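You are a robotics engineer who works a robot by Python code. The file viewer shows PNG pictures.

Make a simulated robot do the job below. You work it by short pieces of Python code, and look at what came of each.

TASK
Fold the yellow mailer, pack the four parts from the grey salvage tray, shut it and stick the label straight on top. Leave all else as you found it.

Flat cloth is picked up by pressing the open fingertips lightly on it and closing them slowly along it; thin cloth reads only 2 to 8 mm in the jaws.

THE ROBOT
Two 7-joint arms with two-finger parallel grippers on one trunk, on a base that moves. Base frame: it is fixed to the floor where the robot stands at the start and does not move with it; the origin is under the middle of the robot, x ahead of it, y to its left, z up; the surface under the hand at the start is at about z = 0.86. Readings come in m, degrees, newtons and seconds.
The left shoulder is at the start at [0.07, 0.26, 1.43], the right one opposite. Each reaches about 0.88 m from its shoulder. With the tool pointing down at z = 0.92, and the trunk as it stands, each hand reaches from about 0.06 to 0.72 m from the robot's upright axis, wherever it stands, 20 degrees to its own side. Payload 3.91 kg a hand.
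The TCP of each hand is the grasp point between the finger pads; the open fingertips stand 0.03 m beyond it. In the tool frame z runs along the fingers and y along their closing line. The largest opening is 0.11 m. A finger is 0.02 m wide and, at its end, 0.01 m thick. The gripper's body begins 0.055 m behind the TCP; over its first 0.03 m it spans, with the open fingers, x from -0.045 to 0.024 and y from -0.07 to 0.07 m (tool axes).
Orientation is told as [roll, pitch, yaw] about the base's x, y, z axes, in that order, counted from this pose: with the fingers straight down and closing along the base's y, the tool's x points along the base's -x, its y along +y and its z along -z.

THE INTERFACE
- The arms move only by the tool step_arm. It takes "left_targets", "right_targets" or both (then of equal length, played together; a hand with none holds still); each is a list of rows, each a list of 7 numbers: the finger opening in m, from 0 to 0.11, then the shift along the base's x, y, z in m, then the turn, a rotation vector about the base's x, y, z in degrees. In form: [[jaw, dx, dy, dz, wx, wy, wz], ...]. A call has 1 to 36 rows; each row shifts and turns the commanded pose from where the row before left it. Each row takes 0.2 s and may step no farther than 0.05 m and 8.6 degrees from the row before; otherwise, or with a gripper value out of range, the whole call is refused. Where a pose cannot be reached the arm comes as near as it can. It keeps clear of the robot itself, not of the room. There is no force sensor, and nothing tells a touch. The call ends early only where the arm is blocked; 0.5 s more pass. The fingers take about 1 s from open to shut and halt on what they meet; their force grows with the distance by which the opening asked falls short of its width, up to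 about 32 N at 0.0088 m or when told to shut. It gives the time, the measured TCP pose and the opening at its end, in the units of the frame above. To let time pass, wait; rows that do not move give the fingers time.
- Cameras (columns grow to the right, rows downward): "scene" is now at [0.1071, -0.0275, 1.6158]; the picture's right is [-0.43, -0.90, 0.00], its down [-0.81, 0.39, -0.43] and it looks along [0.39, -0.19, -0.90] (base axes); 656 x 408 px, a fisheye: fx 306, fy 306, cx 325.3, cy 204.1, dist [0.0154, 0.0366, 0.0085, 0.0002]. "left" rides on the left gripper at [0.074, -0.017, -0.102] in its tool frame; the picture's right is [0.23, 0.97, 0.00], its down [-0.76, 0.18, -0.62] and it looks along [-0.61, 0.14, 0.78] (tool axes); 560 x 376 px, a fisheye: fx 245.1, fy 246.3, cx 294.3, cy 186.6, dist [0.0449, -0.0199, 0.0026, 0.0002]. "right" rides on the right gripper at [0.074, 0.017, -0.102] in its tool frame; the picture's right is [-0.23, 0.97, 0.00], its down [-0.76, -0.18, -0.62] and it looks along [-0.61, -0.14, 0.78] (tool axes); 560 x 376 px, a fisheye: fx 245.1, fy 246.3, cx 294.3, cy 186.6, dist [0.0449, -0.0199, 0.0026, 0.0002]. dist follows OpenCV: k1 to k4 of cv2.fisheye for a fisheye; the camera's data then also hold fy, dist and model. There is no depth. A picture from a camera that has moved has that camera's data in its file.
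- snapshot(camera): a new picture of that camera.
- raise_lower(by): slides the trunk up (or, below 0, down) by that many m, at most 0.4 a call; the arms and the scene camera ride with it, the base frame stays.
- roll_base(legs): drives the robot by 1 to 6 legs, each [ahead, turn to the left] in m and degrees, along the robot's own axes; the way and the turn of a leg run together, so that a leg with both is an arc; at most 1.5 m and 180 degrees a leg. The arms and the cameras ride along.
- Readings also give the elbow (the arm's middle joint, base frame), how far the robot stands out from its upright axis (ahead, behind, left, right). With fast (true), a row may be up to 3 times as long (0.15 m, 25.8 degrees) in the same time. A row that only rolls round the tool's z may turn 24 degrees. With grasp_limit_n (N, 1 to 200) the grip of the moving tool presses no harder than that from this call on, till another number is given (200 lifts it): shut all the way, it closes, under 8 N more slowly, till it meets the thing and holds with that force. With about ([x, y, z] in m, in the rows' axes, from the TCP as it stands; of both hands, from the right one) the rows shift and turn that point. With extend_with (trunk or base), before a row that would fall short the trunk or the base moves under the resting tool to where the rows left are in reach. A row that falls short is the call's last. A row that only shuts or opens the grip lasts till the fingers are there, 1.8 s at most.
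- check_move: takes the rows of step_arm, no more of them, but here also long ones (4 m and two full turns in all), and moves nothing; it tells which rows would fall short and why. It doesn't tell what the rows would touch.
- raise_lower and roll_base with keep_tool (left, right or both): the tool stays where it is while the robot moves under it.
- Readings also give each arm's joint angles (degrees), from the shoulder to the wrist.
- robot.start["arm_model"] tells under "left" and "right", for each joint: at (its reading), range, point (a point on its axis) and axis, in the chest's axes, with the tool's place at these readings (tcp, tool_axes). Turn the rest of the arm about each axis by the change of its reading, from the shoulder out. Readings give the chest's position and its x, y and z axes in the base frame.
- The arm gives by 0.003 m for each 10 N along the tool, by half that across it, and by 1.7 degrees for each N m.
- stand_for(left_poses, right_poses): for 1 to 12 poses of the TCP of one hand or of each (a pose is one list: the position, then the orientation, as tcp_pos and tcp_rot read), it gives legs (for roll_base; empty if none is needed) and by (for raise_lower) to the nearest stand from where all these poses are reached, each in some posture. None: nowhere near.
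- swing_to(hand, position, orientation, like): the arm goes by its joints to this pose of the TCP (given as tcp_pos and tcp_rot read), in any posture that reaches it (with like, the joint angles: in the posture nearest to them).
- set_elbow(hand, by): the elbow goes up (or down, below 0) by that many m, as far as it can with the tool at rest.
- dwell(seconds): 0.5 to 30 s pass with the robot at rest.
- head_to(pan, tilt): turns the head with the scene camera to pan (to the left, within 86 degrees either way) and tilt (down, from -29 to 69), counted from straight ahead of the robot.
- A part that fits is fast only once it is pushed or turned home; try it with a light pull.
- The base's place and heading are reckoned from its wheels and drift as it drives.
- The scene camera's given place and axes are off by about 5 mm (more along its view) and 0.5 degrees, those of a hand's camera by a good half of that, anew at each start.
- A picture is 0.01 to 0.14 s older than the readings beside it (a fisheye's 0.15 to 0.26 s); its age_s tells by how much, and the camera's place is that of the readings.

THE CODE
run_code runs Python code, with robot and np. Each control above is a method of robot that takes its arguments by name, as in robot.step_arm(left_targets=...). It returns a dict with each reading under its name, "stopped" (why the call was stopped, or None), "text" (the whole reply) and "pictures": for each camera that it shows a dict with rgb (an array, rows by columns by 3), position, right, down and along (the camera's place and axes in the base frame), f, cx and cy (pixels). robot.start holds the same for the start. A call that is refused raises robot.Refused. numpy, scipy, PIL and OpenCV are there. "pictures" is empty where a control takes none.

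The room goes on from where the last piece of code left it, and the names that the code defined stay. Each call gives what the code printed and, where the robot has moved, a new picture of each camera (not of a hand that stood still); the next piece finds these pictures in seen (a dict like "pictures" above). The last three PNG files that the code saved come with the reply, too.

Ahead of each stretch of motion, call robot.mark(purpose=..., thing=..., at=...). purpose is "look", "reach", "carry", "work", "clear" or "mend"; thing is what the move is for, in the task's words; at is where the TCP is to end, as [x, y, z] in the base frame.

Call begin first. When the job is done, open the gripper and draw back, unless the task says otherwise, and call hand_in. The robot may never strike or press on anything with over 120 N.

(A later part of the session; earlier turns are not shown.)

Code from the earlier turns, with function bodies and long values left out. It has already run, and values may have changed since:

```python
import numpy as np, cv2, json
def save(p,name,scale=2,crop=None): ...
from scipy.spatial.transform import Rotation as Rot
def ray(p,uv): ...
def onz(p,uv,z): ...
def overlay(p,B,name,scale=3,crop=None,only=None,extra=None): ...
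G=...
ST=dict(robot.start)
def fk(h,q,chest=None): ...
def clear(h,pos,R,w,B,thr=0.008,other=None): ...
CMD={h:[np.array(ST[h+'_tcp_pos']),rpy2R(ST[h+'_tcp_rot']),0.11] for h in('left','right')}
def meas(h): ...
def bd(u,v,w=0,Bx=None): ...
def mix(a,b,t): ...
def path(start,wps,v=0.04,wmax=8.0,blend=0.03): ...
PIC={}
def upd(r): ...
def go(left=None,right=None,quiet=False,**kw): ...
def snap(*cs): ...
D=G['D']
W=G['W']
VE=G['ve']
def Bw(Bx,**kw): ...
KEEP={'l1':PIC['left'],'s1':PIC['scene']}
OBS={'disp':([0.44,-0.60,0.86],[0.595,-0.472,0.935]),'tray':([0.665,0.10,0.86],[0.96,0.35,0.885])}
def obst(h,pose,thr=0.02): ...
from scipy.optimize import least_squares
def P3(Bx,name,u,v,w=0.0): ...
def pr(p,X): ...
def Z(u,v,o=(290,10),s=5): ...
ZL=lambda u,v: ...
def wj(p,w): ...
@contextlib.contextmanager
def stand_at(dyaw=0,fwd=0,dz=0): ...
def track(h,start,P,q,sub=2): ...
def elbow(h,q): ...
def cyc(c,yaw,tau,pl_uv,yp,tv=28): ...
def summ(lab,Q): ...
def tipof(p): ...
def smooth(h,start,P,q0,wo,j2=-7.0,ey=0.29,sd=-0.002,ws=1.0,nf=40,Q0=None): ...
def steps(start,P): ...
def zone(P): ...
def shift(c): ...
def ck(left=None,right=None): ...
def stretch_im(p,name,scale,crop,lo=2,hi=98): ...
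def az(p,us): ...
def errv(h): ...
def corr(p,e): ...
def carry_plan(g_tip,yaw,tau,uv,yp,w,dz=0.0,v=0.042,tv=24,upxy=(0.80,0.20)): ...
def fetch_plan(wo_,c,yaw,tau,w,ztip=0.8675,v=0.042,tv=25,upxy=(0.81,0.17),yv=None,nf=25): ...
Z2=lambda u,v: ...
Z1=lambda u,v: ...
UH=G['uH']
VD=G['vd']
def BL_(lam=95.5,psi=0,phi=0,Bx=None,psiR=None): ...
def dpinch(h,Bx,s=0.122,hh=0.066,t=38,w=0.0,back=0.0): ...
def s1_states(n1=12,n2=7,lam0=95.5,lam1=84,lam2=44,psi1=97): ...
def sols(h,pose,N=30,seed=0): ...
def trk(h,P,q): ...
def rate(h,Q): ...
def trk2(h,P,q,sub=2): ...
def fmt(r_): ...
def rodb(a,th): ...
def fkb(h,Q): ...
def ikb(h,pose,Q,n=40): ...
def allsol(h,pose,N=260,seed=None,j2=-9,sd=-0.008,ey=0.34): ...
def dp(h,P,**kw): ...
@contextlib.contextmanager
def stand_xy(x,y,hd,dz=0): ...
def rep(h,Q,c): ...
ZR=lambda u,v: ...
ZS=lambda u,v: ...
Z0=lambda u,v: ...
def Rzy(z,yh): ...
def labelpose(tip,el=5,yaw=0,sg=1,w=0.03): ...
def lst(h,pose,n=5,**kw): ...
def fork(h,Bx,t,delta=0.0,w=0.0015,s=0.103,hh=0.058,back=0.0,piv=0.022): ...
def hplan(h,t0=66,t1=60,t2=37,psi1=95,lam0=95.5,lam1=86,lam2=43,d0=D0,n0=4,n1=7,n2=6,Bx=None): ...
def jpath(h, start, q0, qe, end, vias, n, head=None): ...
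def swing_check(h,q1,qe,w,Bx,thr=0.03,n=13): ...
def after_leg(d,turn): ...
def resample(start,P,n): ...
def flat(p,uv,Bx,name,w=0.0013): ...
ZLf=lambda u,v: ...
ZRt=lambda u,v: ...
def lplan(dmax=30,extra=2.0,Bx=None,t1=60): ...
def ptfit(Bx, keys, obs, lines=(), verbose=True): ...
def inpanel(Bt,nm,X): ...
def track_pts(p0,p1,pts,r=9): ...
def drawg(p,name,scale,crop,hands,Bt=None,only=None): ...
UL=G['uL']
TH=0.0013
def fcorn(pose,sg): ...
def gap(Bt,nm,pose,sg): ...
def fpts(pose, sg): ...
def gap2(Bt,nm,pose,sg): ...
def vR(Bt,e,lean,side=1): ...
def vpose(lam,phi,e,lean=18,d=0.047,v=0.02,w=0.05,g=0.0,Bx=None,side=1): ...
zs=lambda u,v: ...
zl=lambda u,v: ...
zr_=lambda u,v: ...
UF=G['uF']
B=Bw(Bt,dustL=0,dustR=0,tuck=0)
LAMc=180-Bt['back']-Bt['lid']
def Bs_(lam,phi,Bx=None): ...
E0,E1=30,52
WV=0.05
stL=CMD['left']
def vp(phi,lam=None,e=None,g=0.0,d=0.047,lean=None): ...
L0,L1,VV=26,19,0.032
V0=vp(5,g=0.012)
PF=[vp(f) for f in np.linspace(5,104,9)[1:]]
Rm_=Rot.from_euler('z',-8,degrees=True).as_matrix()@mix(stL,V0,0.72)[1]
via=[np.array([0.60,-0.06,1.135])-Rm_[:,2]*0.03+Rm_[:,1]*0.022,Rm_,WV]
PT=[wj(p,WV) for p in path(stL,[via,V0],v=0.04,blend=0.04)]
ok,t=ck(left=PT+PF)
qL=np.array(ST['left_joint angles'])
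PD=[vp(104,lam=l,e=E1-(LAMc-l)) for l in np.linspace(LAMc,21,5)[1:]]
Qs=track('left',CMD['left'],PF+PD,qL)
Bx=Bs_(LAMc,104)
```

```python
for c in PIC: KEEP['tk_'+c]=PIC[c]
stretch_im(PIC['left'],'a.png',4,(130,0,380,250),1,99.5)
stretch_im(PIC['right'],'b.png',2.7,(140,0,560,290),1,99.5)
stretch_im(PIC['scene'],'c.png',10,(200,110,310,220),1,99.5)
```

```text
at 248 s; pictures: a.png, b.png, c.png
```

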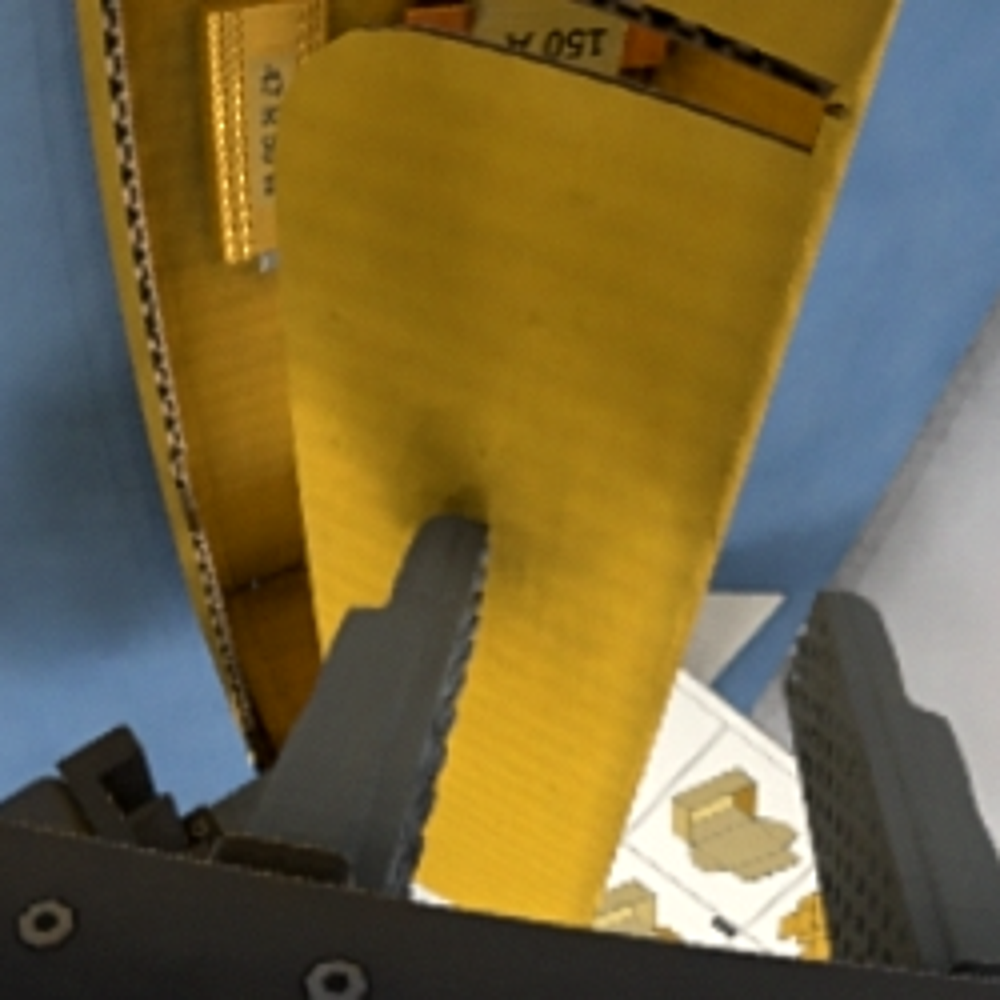

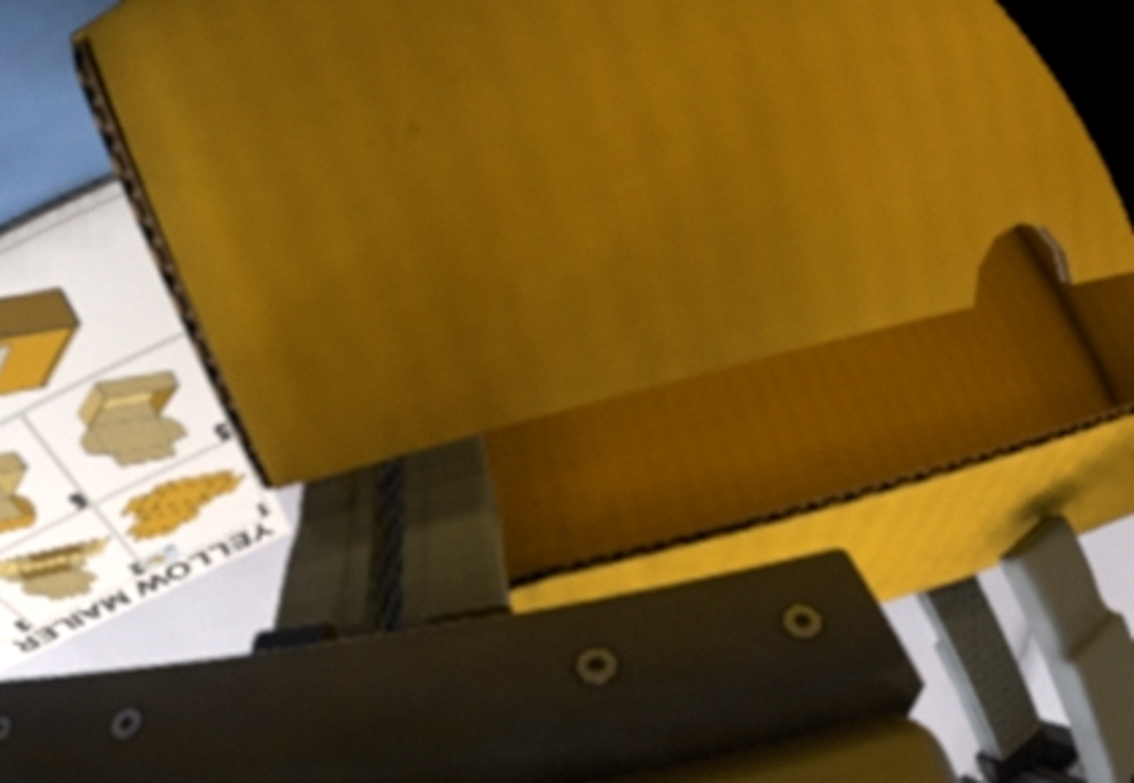

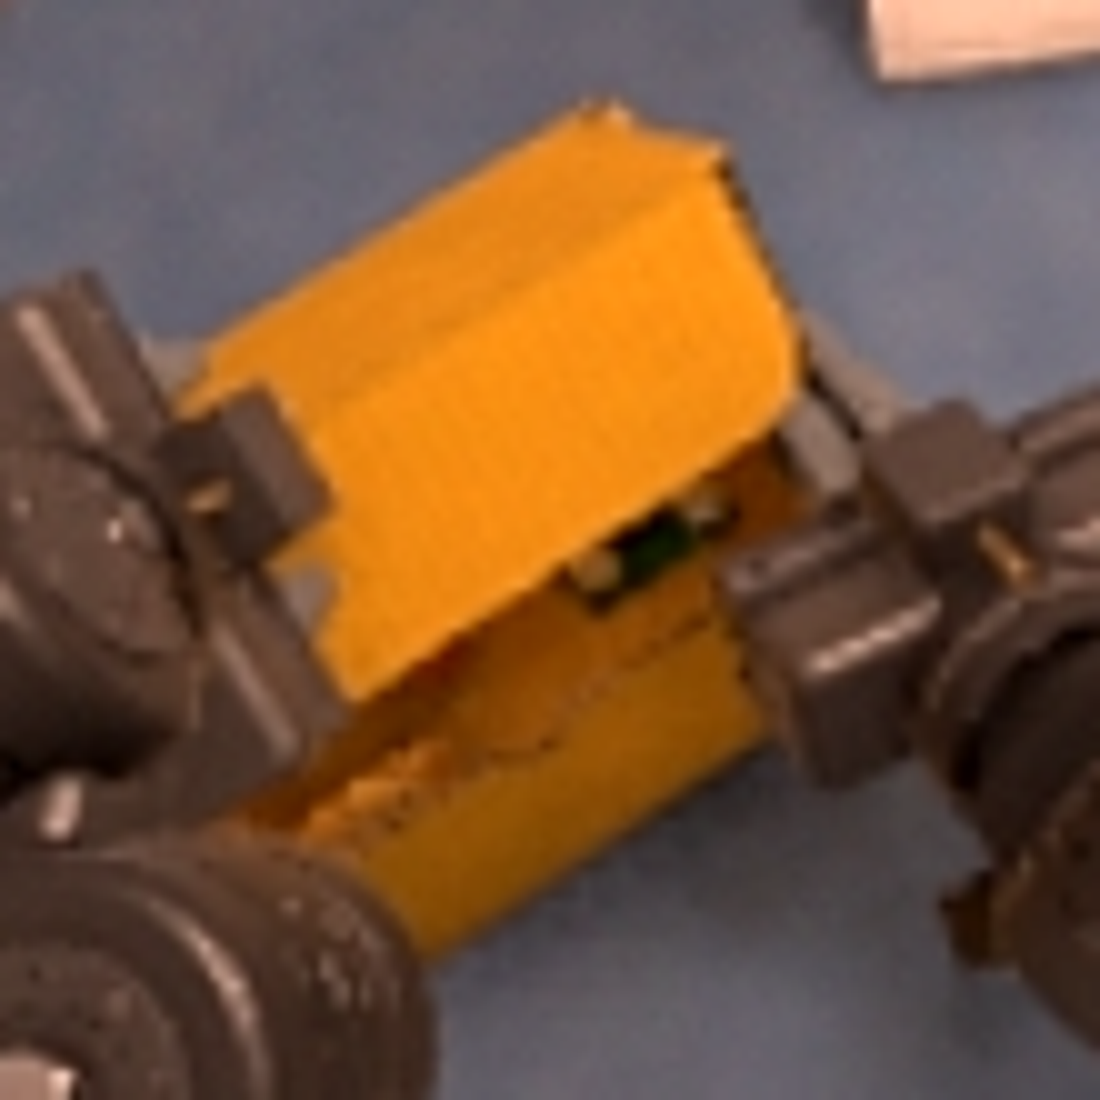

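```python
def P6(Bt,nm,*c):
    X=P3(Bt,nm,*c); o=np.array([Bt['x'],Bt['y'],Bt['z']]); Rz_=Rot.from_euler('z',Bt['yaw'],degrees=True).as_matrix()
    Rt=Rz_@Rot.from_euler('xy',[Bt.get('roll',0),Bt.get('pitch',0)],degrees=True).as_matrix()@Rz_.T
    return o+Rt@(X-o)
def clean(Bt): return {k:v for k,v in Bt.items() if k not in ('roll','pitch')}
def ptfit6(Bx,keys,obs,lines=(),verbose=True,prior=None):
    def res(x):
        Bt=Bw(Bx,**dict(zip(keys,x))); o=[]
        for p,nm,c,px in obs: o+=list(np.ravel(pr(p,P6(Bt,nm,*c)))-np.array(px))
        for p,nm,a,b,px in lines:
            A_,B_=P6(Bt,nm,*a),P6(Bt,nm,*b); r_=ray(p,px); r_=(np.array(r_[0]),np.array(r_[1]).ravel()) if isinstance(r_,tuple) else (np.array(p['position']),np.array(r_).ravel())
            n=np.cross(A_-r_[0],B_-r_[0]); n/=np.linalg.norm(n); o.append(n@r_[1]/np.linalg.norm(r_[1])*p['f'])
        if prior: o+=list(prior(Bt))
        return np.array(o)
    s=least_squares(res,[Bx.get(k,0.0) for k in keys],x_scale=[0.002 if k in ('x','y','z') else 1.0 for k in keys],loss='soft_l1')
    if verbose: print({k:round(float(v),4) for k,v in zip(keys,s.x)},s.fun.round(1))
    return Bw(Bx,**dict(zip(keys,s.x)))
S_,L_,R_=PIC['scene'],PIC['left'],PIC['right']
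zs=lambda u,v: Z(u,v,(200,110),10); zl=lambda u,v: Z(u,v,(130,0),4); zr_=lambda u,v: Z(u,v,(140,0),2.7)
UT=G['uT']
tipl=('tuck',(UT,-0.09,0),(UT,0.09,0)); crl=('lid',(UL+0.001,-0.11,-0.0013),(UL+0.001,0.11,-0.0013)); ftl=('front',(-UF,-0.12,0),(-UF,0.12,0)); fbl=('base',(-D-0.001,-W,-0.001),(-D-0.001,W,-0.001)); hgl=('lid',(UH,-0.11,-0.0013),(UH,0.11,-0.0013))
obs=[(L_,'tuck',(UL+0.003,0.1095,-0.001),zl(812,150)),(R_,'front',(-UF,-VE-0.001,-0.001),zr_(270,487)),(R_,'base',(-D-0.001,-W-0.001,-0.001),zr_(76,38)),(R_,'front',(-UF,-0.012,-0.001),zr_(975,303)),(R_,'front',(-UF,0.012,-0.001),zr_(1072,286)),
     (S_,'back',(UH,-VE,-0.001),zs(605,103)),(S_,'lid',(UL,-VD,-0.001),zs(722,150))]
lines=[(L_,*tipl,zl(276,200)),(L_,*tipl,zl(290,400)),(L_,*tipl,zl(320,650)),(L_,*crl,zl(790,320)),(L_,*crl,zl(700,610)),(L_,*crl,zl(610,900)),(L_,*ftl,zl(112,20)),(L_,*ftl,zl(160,380)),(L_,*ftl,zl(215,640)),(L_,*ftl,zl(250,745)),
       (L_,'tuck',(UL,0.1095,0),(UL+0.053,0.1085,0),zl(560,72)),
       (R_,*ftl,zr_(600,402)),(R_,*tipl,zr_(520,582)),(R_,*tipl,zr_(800,508)),(R_,*tipl,zr_(1100,415)),(R_,*crl,zr_(900,596)),(R_,*crl,zr_(1120,520)),
       (S_,*hgl,zs(400,228)),(S_,*hgl,zs(220,350)),(S_,*fbl,zs(430,955)),(S_,*fbl,zs(750,745)),(S_,*tipl,zs(360,700)),(S_,*tipl,zs(760,435))]
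B6=ptfit6(Bs_(40,95),['x','y','z','yaw','roll','pitch','lid','tuck'],obs,lines)
B7_=ptfit6(B6,['x','y','z','yaw','roll','pitch','lid','tuck','front','back'],obs,lines)
for Bt in (B6,B7_):
    print('lam',180-Bt['back']-Bt['lid'],'corners z',[(P6(Bt,'base',a*D,b*W,0)[2]-0.8613).round(4) for a,b in ((-1,1),(-1,-1),(1,1),(1,-1))],'hinge',P6(Bt,'lid',UH,0,0).round(4),'crease',P6(Bt,'lid',UL,0,0).round(4),'tip',P6(Bt,'tuck',UT,0,0).round(4),'front top',P6(Bt,'front',-UF,0,0).round(4))
print('before hinge',P3(B,'lid',UH,0,0).round(4))
```

```text
{'x': 0.7067, 'y': -0.1613, 'z': 0.8664, 'yaw': 3.1793, 'roll': -1.0126, 'pitch': 0.1269, 'lid': 54.0163, 'tuck': 98.8745} [-2.5 -1.1 -1.5  1.4 -3.1 -2.6 -0.6  2.5  3.6  0.2 -1.6 -0.4  0.  -0.7 -0.  -0.6 -1.2 -0.9  0.1  1.1 -0.5 -1.9 -3.4 -2.1 -1.1  1.6  0.9 -1.6 -3.3 -0.3 -0.3
 -1.2 -1.8  0.3 -0.5 -0.3 -0.3]
{'x': 0.7102, 'y': -0.1621, 'z': 0.8648, 'yaw': 2.8907, 'roll': -1.0583, 'pitch': 0.7292, 'lid': 48.266, 'tuck': 100.2971, 'front': 81.116, 'back': 92.5406} [-2.7 -0.5 -3.5  2.7 -0.1 -0.7 -0.3  2.2  4.  -0.3 -0.6  0.6  0.3 -0.7 -0.4 -0.7 -1.  -0.8  0.3  1.4  0.  -1.1 -2.5 -1.2 -0.6  1.1  0.6 -1.5 -2.8 -0.   0.3
  0.2 -0.4 -0.8 -1.5 -0.3 -0.2]
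lam 38.98368347714632 corners z [np.float64(0.0011), np.float64(0.0099), np.float64(0.0004), np.float64(0.0092)] hinge [ 0.7908 -0.1539  0.9433] crease [ 0.6706 -0.1571  1.0413] tip [ 0.6349 -0.1613  0.98  ] front top [ 0.621  -0.1633  0.9433]
lam 39.19343211939758 corners z [np.float64(0.001), np.float64(0.0102), np.float64(-0.0031), np.float64(0.0061)] hinge [ 0.7883 -0.1553  0.9401] crease [ 0.6706 -0.1576  1.0411] tip [ 0.6349 -0.1617  0.9798] front top [ 0.6203 -0.1638  0.943 ]
before hinge [ 0.7894 -0.1541  0.9386]
at 248 s; pictures: none, as the robot has not moved
```

```python
def in6(Bt,nm,X):
    o=P6(Bt,nm,0,0,0); E=np.array([P6(Bt,nm,*e)-o for e in np.eye(3)]); return E@(X-o)
mL=meas('left'); mR=meas('right')
for c in fcorn(mL,-1): f=in6(B6,'tuck',c); print('near',(f[0]-UL).round(4),f[1].round(3),(-f[2]-TH).round(4))
for c in fcorn(mL,1)[::3]: f=in6(B6,'lid',c); print('far',(UL-f[0]).round(4),f[1].round(3),(-f[2]-TH).round(4))
f=in6(B6,'dustR',mR[0]+mR[1][:,2]*0.0255); print('right pivot',f[0]-UH,-f[1]-VD,f[2])
for c in fcorn(mR,-1)+fcorn(mR,1): print(in6(B6,'base',c).round(4))
```

```text
near 0.0303 0.021 0.0053
near 0.0349 0.021 0.0071
near 0.0367 0.023 0.0119
near 0.032 0.04 -0.0009
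near 0.0366 0.04 0.001
near 0.0384 0.042 0.0058
far 0.0093 0.019 0.0159
far 0.0156 0.038 0.0151
right pivot 0.10381746015182353 0.0675576960937713 0.0007064363689733866
[-0.0333 -0.1144  0.099 ]
[-0.0337 -0.1193  0.0984]
[-0.038  -0.1225  0.0987]
[-0.0365 -0.1119  0.0794]
[-0.037  -0.1169  0.0788]
[-0.0412 -0.1201  0.0791]
[-0.033  -0.1109  0.0994]
[-0.0326 -0.1059  0.0999]
[-0.0362 -0.1022  0.101 ]
[-0.0362 -0.1084  0.0798]
[-0.0358 -0.1035  0.0803]
[-0.0394 -0.0998  0.0814]
at 248 s; pictures: none, as the robot has not moved
```

```python
B=Bw(clean(B6),x=0.707,y=-0.1612,z=0.8613,yaw=3.1,dustL=0,dustR=0,tuck=0); LAMc=39.0
E1=49
VE_=vpose(LAMc,106,E1,19,d=0.046,v=VV,w=WV); print('far gap',gap2(Bs_(LAMc,106),'lid',VE_,1))
eL=errv('left'); print(eL,(VE_[0]-meas('left')[0]).round(4))
tgtL=corr(VE_,eL*np.array([0.6,0.6,0.5])); tgtR=[CMD['right'][0]+np.array([0,-0.002,-0.0075]),CMD['right'][1],0.0]
PL=resample(CMD['left'],[tgtL],3)+[tgtL]; PR=resample(CMD['right'],[tgtR],3)+[tgtR]
PL=[wj(p,WV) for p in PL]; PR=[wj(p,0.0) for p in PR]
print(clear('right',*wj(tgtR,0.003),Bs_(LAMc,106),0.02,other=('left',*VE_)))
ok,t=ck(left=PL,right=PR); print(ok,t)
if ok:
    robot.mark(purpose='mend',thing="set the mailer's lifted side down and hold the tuck flap in",at=[float(x) for x in tgtL[0]])
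    go(left=PL,right=PR)
    snap(); Bx=Bs_(LAMc,106)
    overlay(PIC['left'],Bx,'a.png',3,(60,0,400,260)); overlay(PIC['right'],Bx,'b.png',2); overlay(PIC['scene'],Bx,'c.png',8,(175,110,310,230))
```

```text
far gap 0.00199211140823093
[-0.0015 -0.0012  0.0027] [-0.0054 -0.004  -0.0194]
[('tip+', 'front', 20.0), ('fin+', 'front', 12.9), ('tip-', 'front', 18.7), ('fin-', 'front', 11.5), ('tip+', 'tuck', 4.9), ('fin+', 'tuck', 2.9), ('tip-', 'tuck', 10.2), ('fin-', 'tuck', 10.3), ('tip+', 'outR', 18.3), ('tip-', 'outR', 6.9), ('fin-', 'outR', 9.0), ('tip+', 'topR', 12.4), ('fin+', 'topR', 17.0), ('tip-', 'topR', 2.5), ('fin-', 'topR', 8.0), ('tip+', 'inR', 12.4), ('fin+', 'inR', 17.0), ('tip-', 'inR', 2.5), ('fin-', 'inR', 7.9), ('tip+', 'feR', 19.7), ('tip-', 'feR', 8.9), ('fin-', 'feR', 10.8), ('tip+', 'dustR', 3.9), ('fin+', 'dustR', 12.6), ('tip-', 'dustR', -2.0), ('fin-', 'dustR', 11.5), ('cam', 'TABLE', 13.9)]
True every row is in reach
NOTE ["left joints allow a turn about the tool's z of: [280.0, 0.0]", "right joints allow a turn about the tool's z of: [170.0, -240.0]"]
left [ 0.6467 -0.1214  1.0332] [42.9, -14.4, -99.7] w 0.0499 err mm [-0.9  0.5  1.2] deg [-0.2 -0.3  0. ] q [12.5, -5.9, -39.4, 102.1, 42.3, -68.8, -89.8] elb [0.3055, 0.1075, 1.0706]
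right [ 0.6494 -0.2715  0.9569] [24.6, -79.5, -26.1] w 0.0027 err mm [-0.1 -0.1 -0.1] deg [-0.1 -0.2 -0.1] q [25.2, 19.8, -83.6, 78.6, 57.2, -23.4, 42.0] elb [0.2727, -0.4505, 1.0997]
t 249.0 chest [0.1049, -0.0624, 1.4305]
at 249 s; pictures: scene, right, left, a.png, b.png, c.png
```

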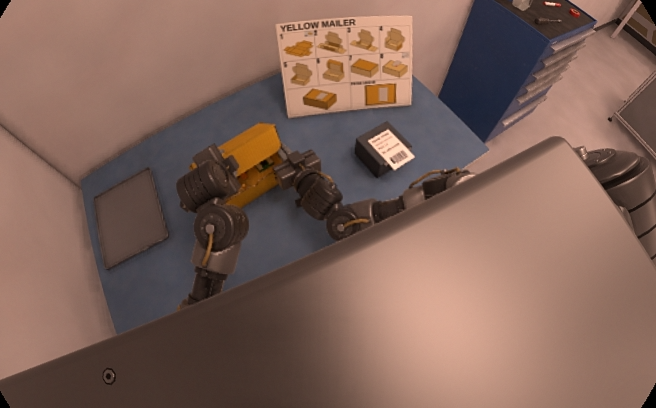

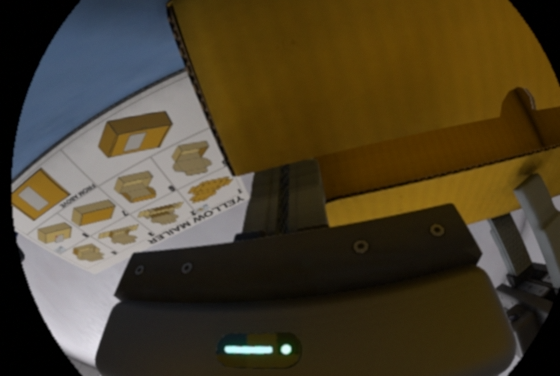

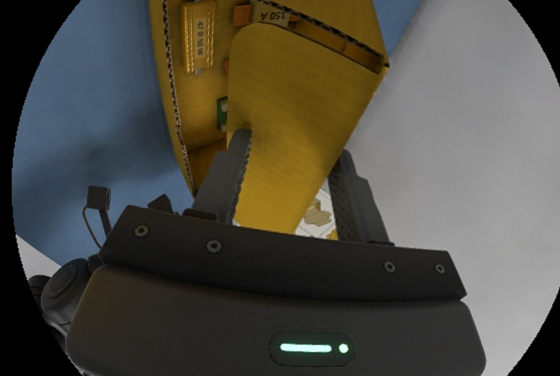

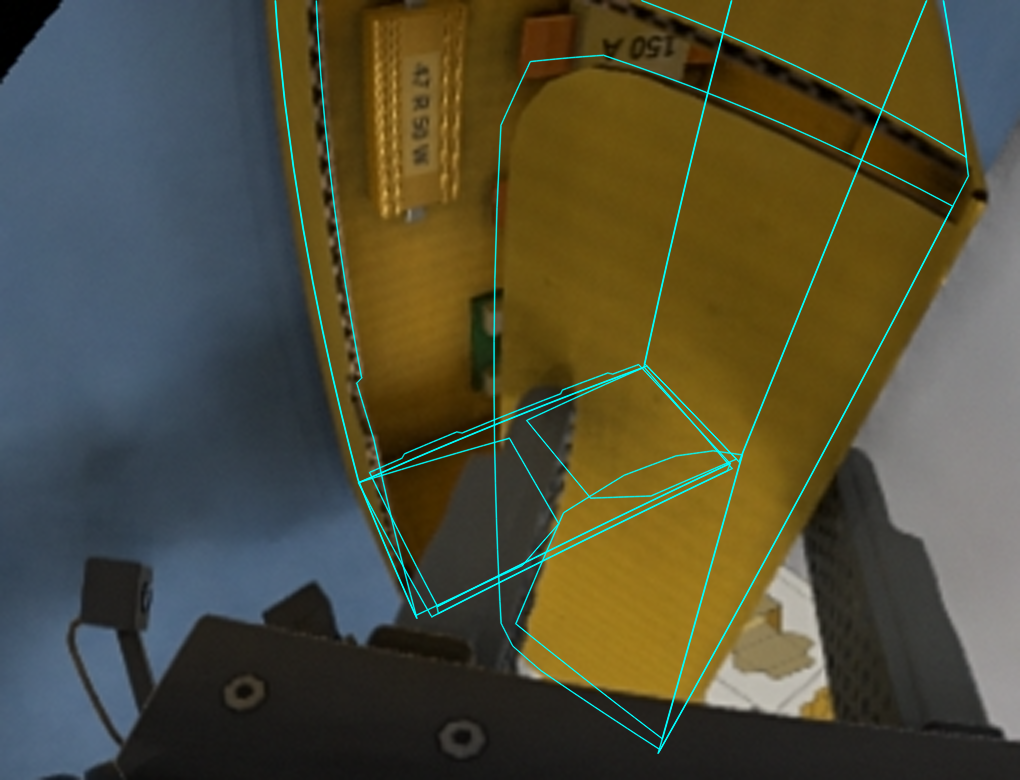

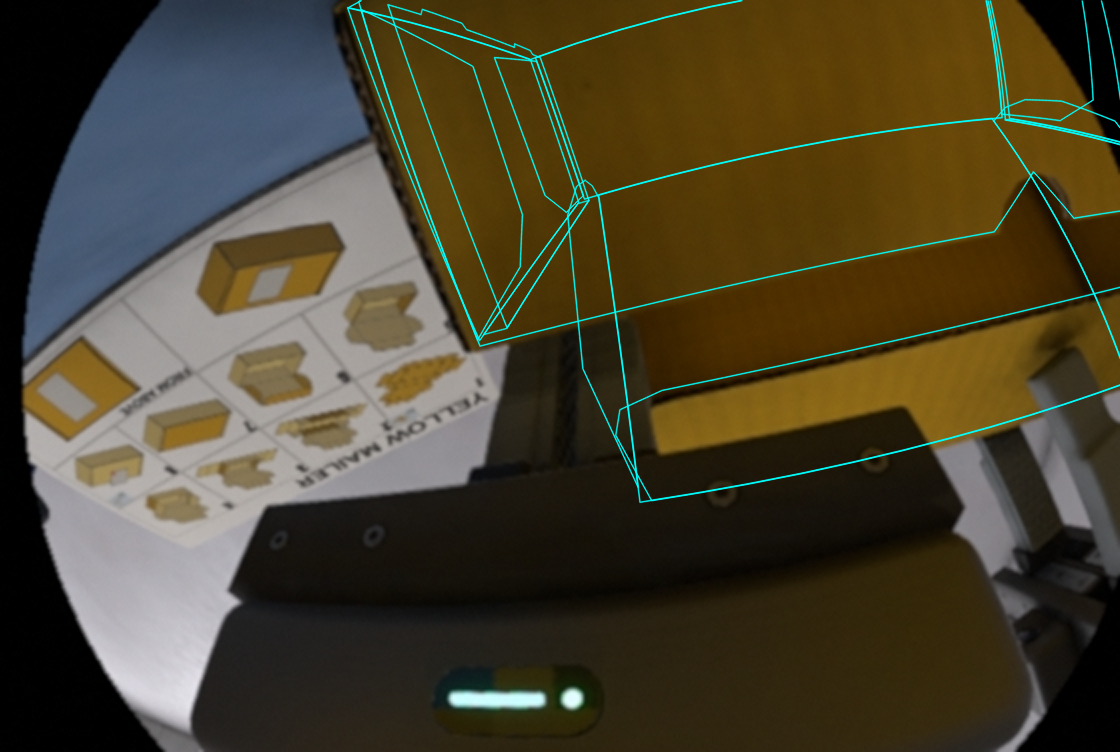

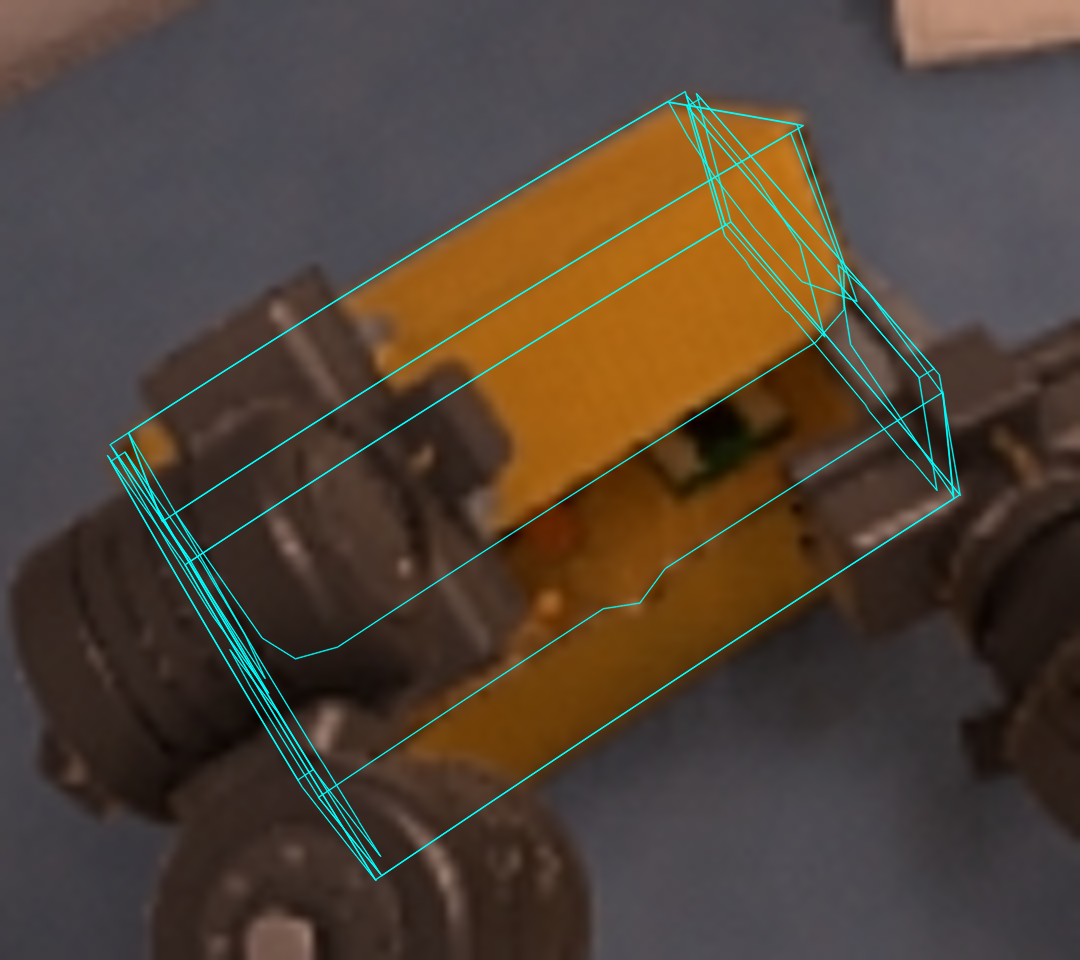

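```python
def about_hinge(pose,dlam,Bx=None):
    Bx=Bx or B; H=P3(Bx,'lid',UH,0,0); ax=bd(0,1,0,Bx); Rr=Rot.from_rotvec(ax*dlam,degrees=True).as_matrix()
    return [H+Rr@(pose[0]-H),Rr@pose[1],pose[2]]
mL=meas('left'); print(about_hinge(mL,-19)[0],mL[0])
for dl in (-17,-19,-20.5):
    print(dl,clear('left',*about_hinge(mL,dl),Bs_(LAMc+dl,106),0.012),P3(Bs_(LAMc+dl,106),'tuck',UT,0,0)[2].round(4),P3(B,'front',-UF,0,0)[2].round(4))
# label in the present odometry, from the scene picture
save(PIC['scene'],'a.png',12,(345,112,430,187))
```

```text
[ 0.6237 -0.1226  0.9818] [ 0.6467 -0.1214  1.0332]
-17 [('tip+', 'lid', 3.6), ('tip+', 'tuck', 6.8), ('tip-', 'tuck', 1.1)] 0.926 0.9379
-19 [('tip-', 'front', 7.1), ('tip+', 'lid', 3.6), ('tip+', 'tuck', 6.8), ('tip-', 'tuck', 1.1)] 0.9207 0.9379
-20.5 [('tip-', 'front', 3.2), ('tip+', 'lid', 3.6), ('tip+', 'tuck', 6.8), ('tip-', 'tuck', 1.1)] 0.9168 0.9379
at 249 s; pictures: a.png
```

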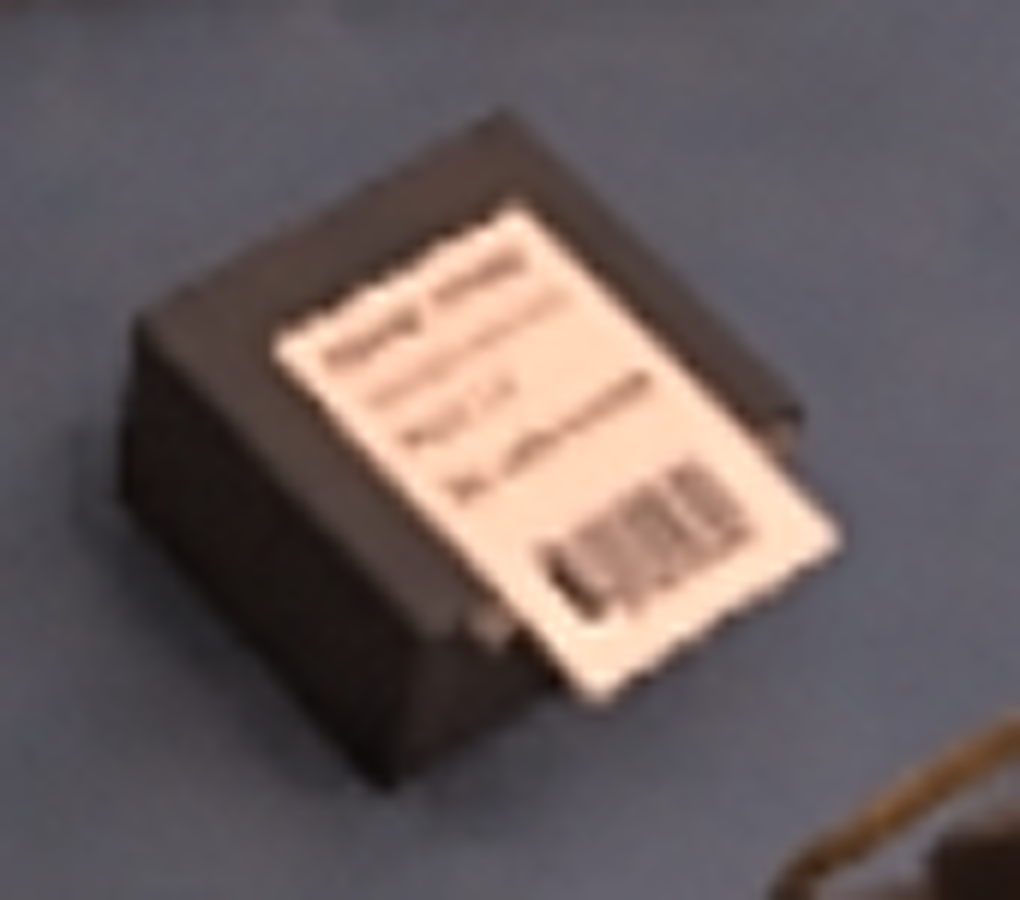

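```python
zs=lambda u,v: Z(u,v,(345,112),12)
LC=[onz(PIC['scene'],zs(*u),0.936) for u in [(270,343),(517,201),(847,543),(595,708)]]
print(np.round(LC,4)); print('disp bottom',onz(PIC['scene'],zs(120,495),0.86),onz(PIC['scene'],zs(388,792),0.86))
LNear=(LC[2]+LC[3])/2; d=(LC[0]+LC[1])/2-LNear; LYAW=np.degrees(np.arctan2(d[1],d[0])); print(LNear,np.linalg.norm(d),LYAW)
print('table front edge',[onz(KEEP['t_right0'],u,0.86).round(3) for u in [(386,5),(400,80),(410,150),(415,205)]])
stR=wj(CMD['right'],0.012); zR=stR[1][:,2]
w1=[stR[0]-zR*0.035,stR[1],0.012]; w2=[stR[0]-zR*0.075,stR[1],0.012]
PRE_L=labelpose([LNear[0]-0.028,LNear[1],0.939],el=3,yaw=LYAW,sg=-1,w=0.03)
Rv_=mix(w2,PRE_L,0.55)[1]; v1=[np.array([0.47,-0.37,0.985])-Rv_[:,2]*0.03,Rv_,0.03]
Rv2=mix(w2,PRE_L,0.85)[1]; v2=[np.array([0.42,-0.46,0.96])-Rv2[:,2]*0.03,Rv2,0.03]
PRt=path(w2,[v1,v2,PRE_L],v=0.036,blend=0.04)
PRt=[wj(p,0.03) for p in PRt]; print(len(PRt),steps(w2,PRt))
OBS['disp']=([0.452,-0.585,0.86],[0.60,-0.46,0.938])
Qs=track('right',CMD['right'],[w1,w2]+PRt,np.array(ST['right_joint angles']))
for p,q in zip([w1,w2]+PRt,Qs): print(tipof(p).round(3),q.round(),fk('right',q)[2][3].round(2),[x for x in clear('right',*p,Bs_(LAMc,106),0.02)],obst('right',p,0.025))
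print(ck(right=[w1,w2]+PRt))
```

```text
[[ 0.5651 -0.4915  0.936 ]
 [ 0.5663 -0.5692  0.936 ]
 [ 0.4476 -0.5694  0.936 ]
 [ 0.4465 -0.4901  0.936 ]]
disp bottom [ 0.5889 -0.4731  0.86  ] [ 0.4839 -0.4749  0.86  ]
[ 0.447  -0.5298  0.936 ] 0.11868787605417595 -0.28534684082476325
table front edge [array([ 0.365, -0.564,  0.86 ]), array([ 0.373, -0.475,  0.86 ]), array([ 0.377, -0.373,  0.86 ]), array([ 0.38, -0.26,  0.86])]
13 (np.float64(0.0333), np.float64(7.39))
[ 0.645 -0.271  0.958] [ 22.  22. -84.  85.  61. -23.  37.] [ 0.25 -0.46  1.1 ] [('tip+', 'front', 13.3), ('tip-', 'front', 11.5), ('tip+', 'tuck', 3.1), ('tip-', 'tuck', 13.7), ('tip-', 'outR', 9.2), ('tip-', 'topR', 8.1), ('tip-', 'inR', 8.1), ('tip-', 'feR', 11.0), ('tip+', 'dustR', 15.8), ('tip-', 'dustR', 12.8), ('cam', 'TABLE', 19.8)] []
[ 0.605 -0.271  0.965] [ 17.  24. -83.  92.  65. -22.  30.] [ 0.22 -0.47  1.09] [] []
[ 0.586 -0.285  0.967] [ 13.  26. -80.  95.  65. -19.  21.] [ 0.2  -0.48  1.09] [] []
[ 0.567 -0.299  0.97 ] [ 10.  28. -78.  99.  64. -17.  11.] [ 0.17 -0.49  1.09] [] []
[ 0.548 -0.313  0.973] [  6.  30. -75. 101.  64. -14.   3.] [ 0.15 -0.5   1.09] [] []
[ 0.528 -0.327  0.976] [  2.  32. -73. 104.  63. -11.  -5.] [ 0.13 -0.51  1.1 ] [] []
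[ 0.509 -0.341  0.979] [ -1.  35. -70. 106.  63.  -9. -12.] [ 0.11 -0.52  1.1 ] [] []
[ 0.49  -0.356  0.981] [ -5.  37. -68. 107.  62.  -6. -19.] [ 0.09 -0.53  1.11] [] []
[ 0.473 -0.373  0.981] [ -8.  39. -67. 108.  62.  -3. -25.] [ 0.07 -0.54  1.12] [] []
[ 0.458 -0.393  0.978] [-10.  41. -65. 107.  61.   0. -29.] [ 0.06 -0.55  1.13] [] []
[ 0.445 -0.416  0.972] [-13.  44. -63. 105.  61.   4. -33.] [ 0.05 -0.56  1.14] [] []
[ 0.432 -0.44   0.966] [-15.  46. -61. 102.  61.   7. -36.] [ 0.04 -0.57  1.15] [] []
[ 0.423 -0.467  0.958] [-16.  47. -59.  98.  61.  10. -38.] [ 0.03 -0.58  1.16] [] []
[ 0.419 -0.498  0.949] [-17.  49. -57.  93.  61.  14. -39.] [ 0.03 -0.58  1.17] [] []
[ 0.419 -0.53   0.939] [-16.  49. -55.  87.  60.  17. -39.] [ 0.03 -0.59  1.17] [] []
(True, 'every row is in reach')
at 249 s; pictures: scene
```

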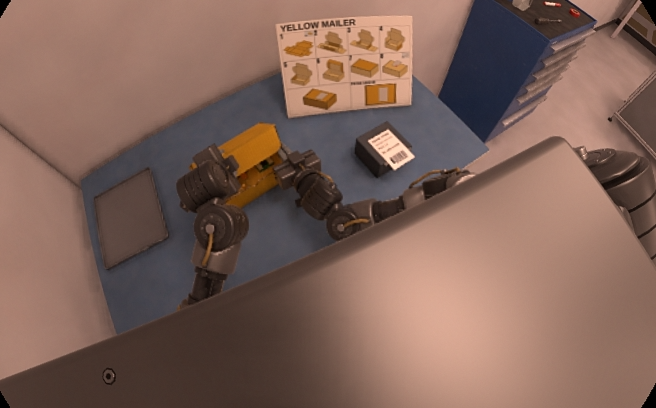

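```python
robot.mark(purpose='work',thing="crease the mailer's tuck flap",at=[float(x) for x in CMD['left'][0]])
r=robot.dwell(seconds=3.5); upd(r)
L0p=[CMD['left'][0].copy(),CMD['left'][1].copy(),WV]
PL=[L0p,L0p,about_hinge(L0p,-0.8),about_hinge(L0p,-2.0),about_hinge(L0p,-3.5)]; PR=[stR,stR,wj(mix(stR,w1,0.5),0.012),wj(mix(w1,w2,0.25),0.012),w2]
robot.mark(purpose='clear',thing="the mailer's right dust flap",at=[float(x) for x in w2[0]])
go(left=PL,right=PR,grasp_limit_n=200)
snap(); Bx=Bs_(LAMc-3.5,106)
overlay(PIC['left'],Bx,'a.png',3,(60,0,400,260)); overlay(PIC['right'],Bx,'b.png',2); overlay(PIC['scene'],Bx,'c.png',8,(175,110,310,230))
```

```text
NOTE ["left joints allow a turn about the tool's z of: [280.0, 0.0]", "right joints allow a turn about the tool's z of: [170.0, -210.0]"]
left [ 0.6407 -0.1212  1.0239] [46.1, -13.4, -100.3] w 0.05 err mm [-1.4  1.   0.7] deg [ 0.  -0.   0.2] q [10.5, -5.2, -40.9, 101.6, 42.0, -63.3, -89.2] elb [0.2954, 0.1169, 1.0623]
right [ 0.5748 -0.2697  0.9701] [24.1, -79.4, -25.6] w 0.0117 err mm [-0.8  0.4  0.4] deg [-0.1 -0.1 -0.1] q [19.1, 23.9, -86.9, 92.0, 67.5, -23.3, 31.1] elb [0.2336, -0.4716, 1.0914]
t 254.4 chest [0.1047, -0.0624, 1.431]
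at 254 s; pictures: scene, right, left, a.png, b.png, c.png
```

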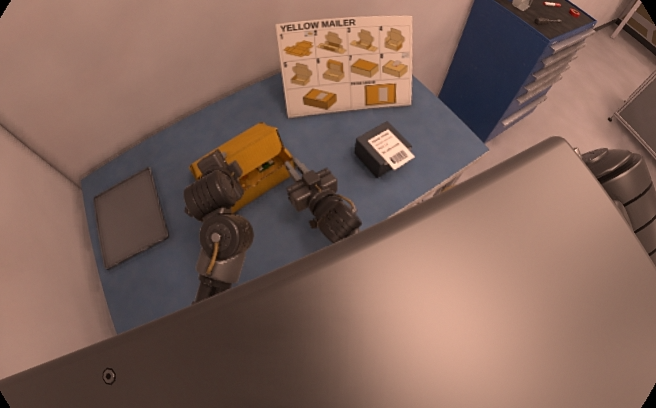

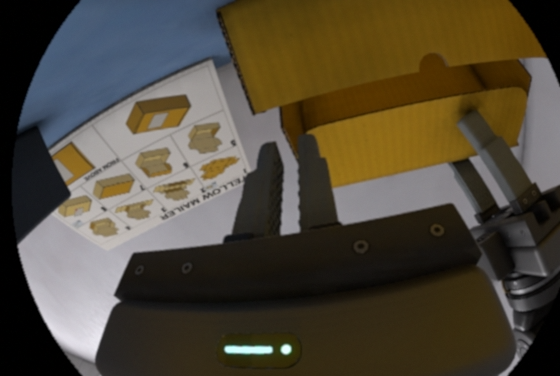

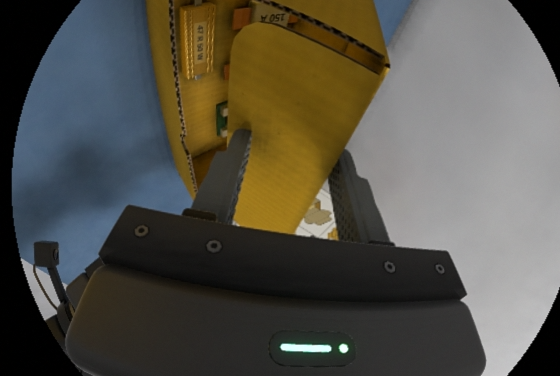

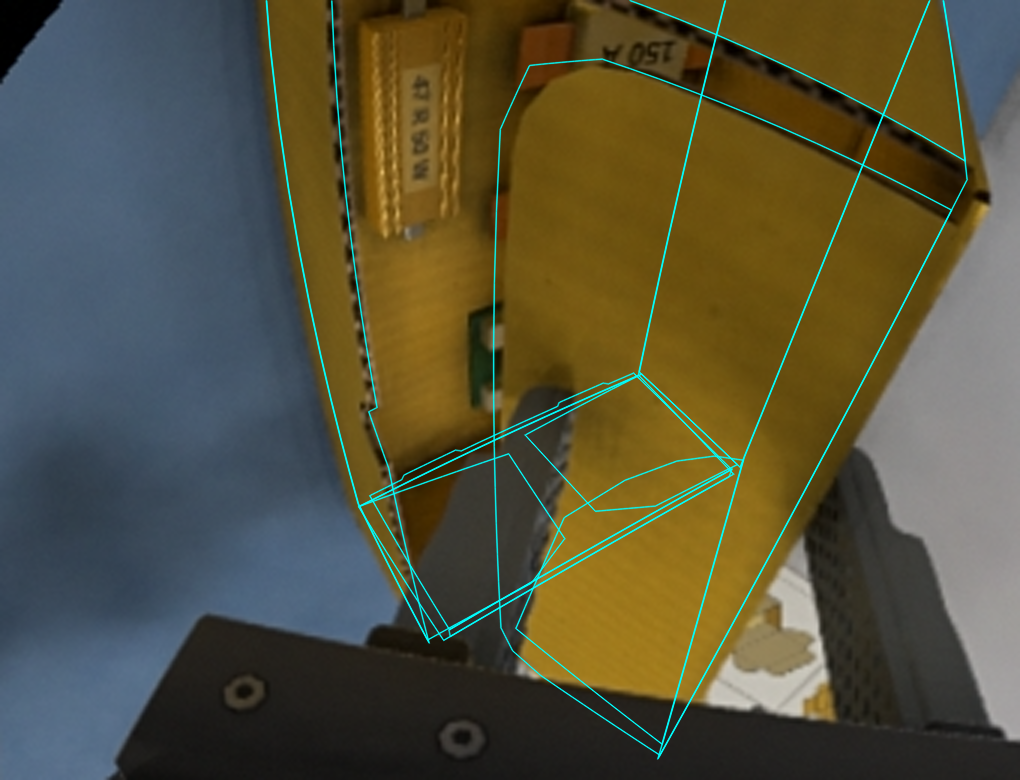

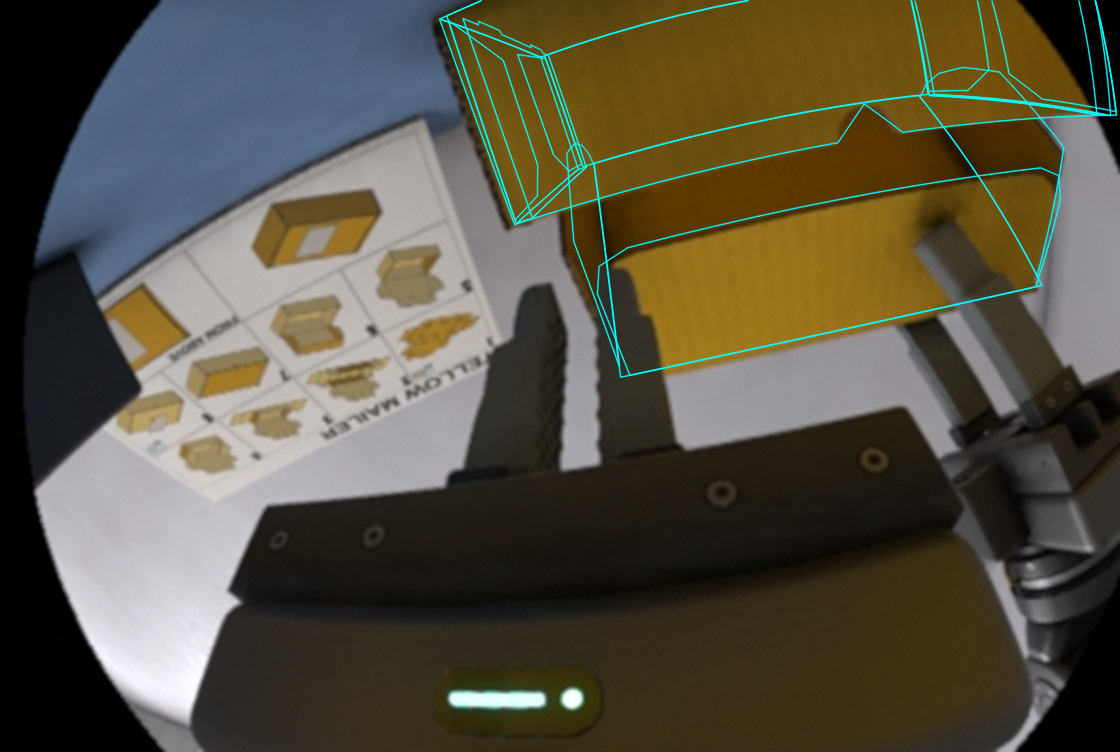

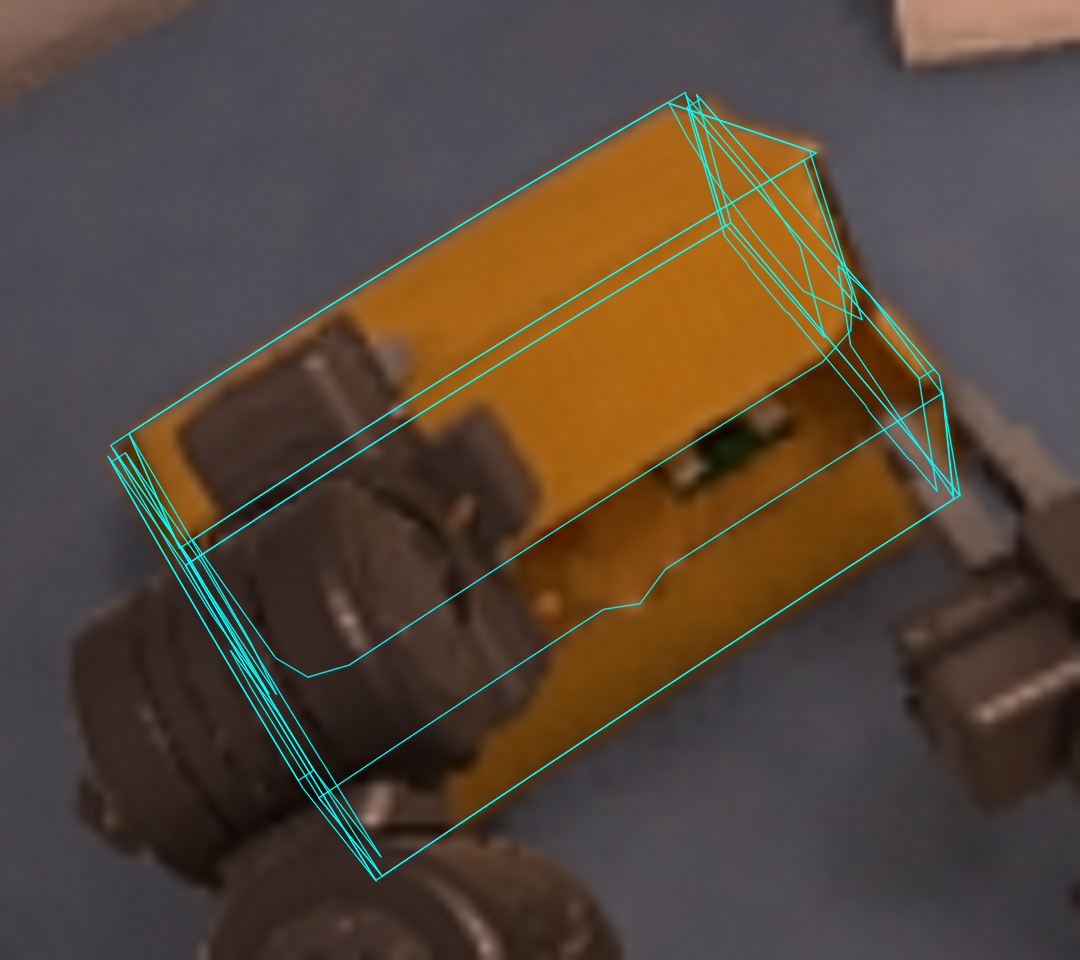

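```python
PL=[about_hinge(L0p,d) for d in (-7,-11,-15,-18,-20,-20)]
PR=PRt[:6]
ok,t=ck(left=PL,right=PR); print(ok,t)
if ok:
    robot.mark(purpose='work',thing="shut the mailer's lid, tuck flap inside the front wall",at=[float(x) for x in PL[-1][0]])
    go(left=PL,right=PR)
    snap(); Bx=Bs_(LAMc-20,106)
    overlay(PIC['left'],Bx,'a.png',3,(60,0,400,260)); overlay(PIC['scene'],Bx,'c.png',8,(175,110,310,230))
```

```text
True every row is in reach
NOTE ["left joints allow a turn about the tool's z of: [300.0, -30.0]", "right joints allow a turn about the tool's z of: [190.0, -150.0]"]
left [ 0.6227 -0.1226  0.9772] [62.5, -9.2, -103.7] w 0.0499 err mm [-1.5  0.6 -0.8] deg [-0.2 -0.1 -0. ] q [3.8, -1.6, -46.3, 94.0, 39.0, -34.3, -83.7] elb [0.2537, 0.1439, 1.0548]
right [ 0.4601 -0.3563  0.9864] [-80.1, -49.8, 80.0] w 0.0294 err mm [-0.6 -1.6  1.6] deg [ 0.1 -0.1 -0.3] q [2.2, 38.5, -79.9, 107.3, 70.9, -8.5, -17.6] elb [0.117, -0.5422, 1.1139]
t 256.3 chest [0.1051, -0.0626, 1.4306]
at 256 s; pictures: scene, right, left, a.png, c.png
```

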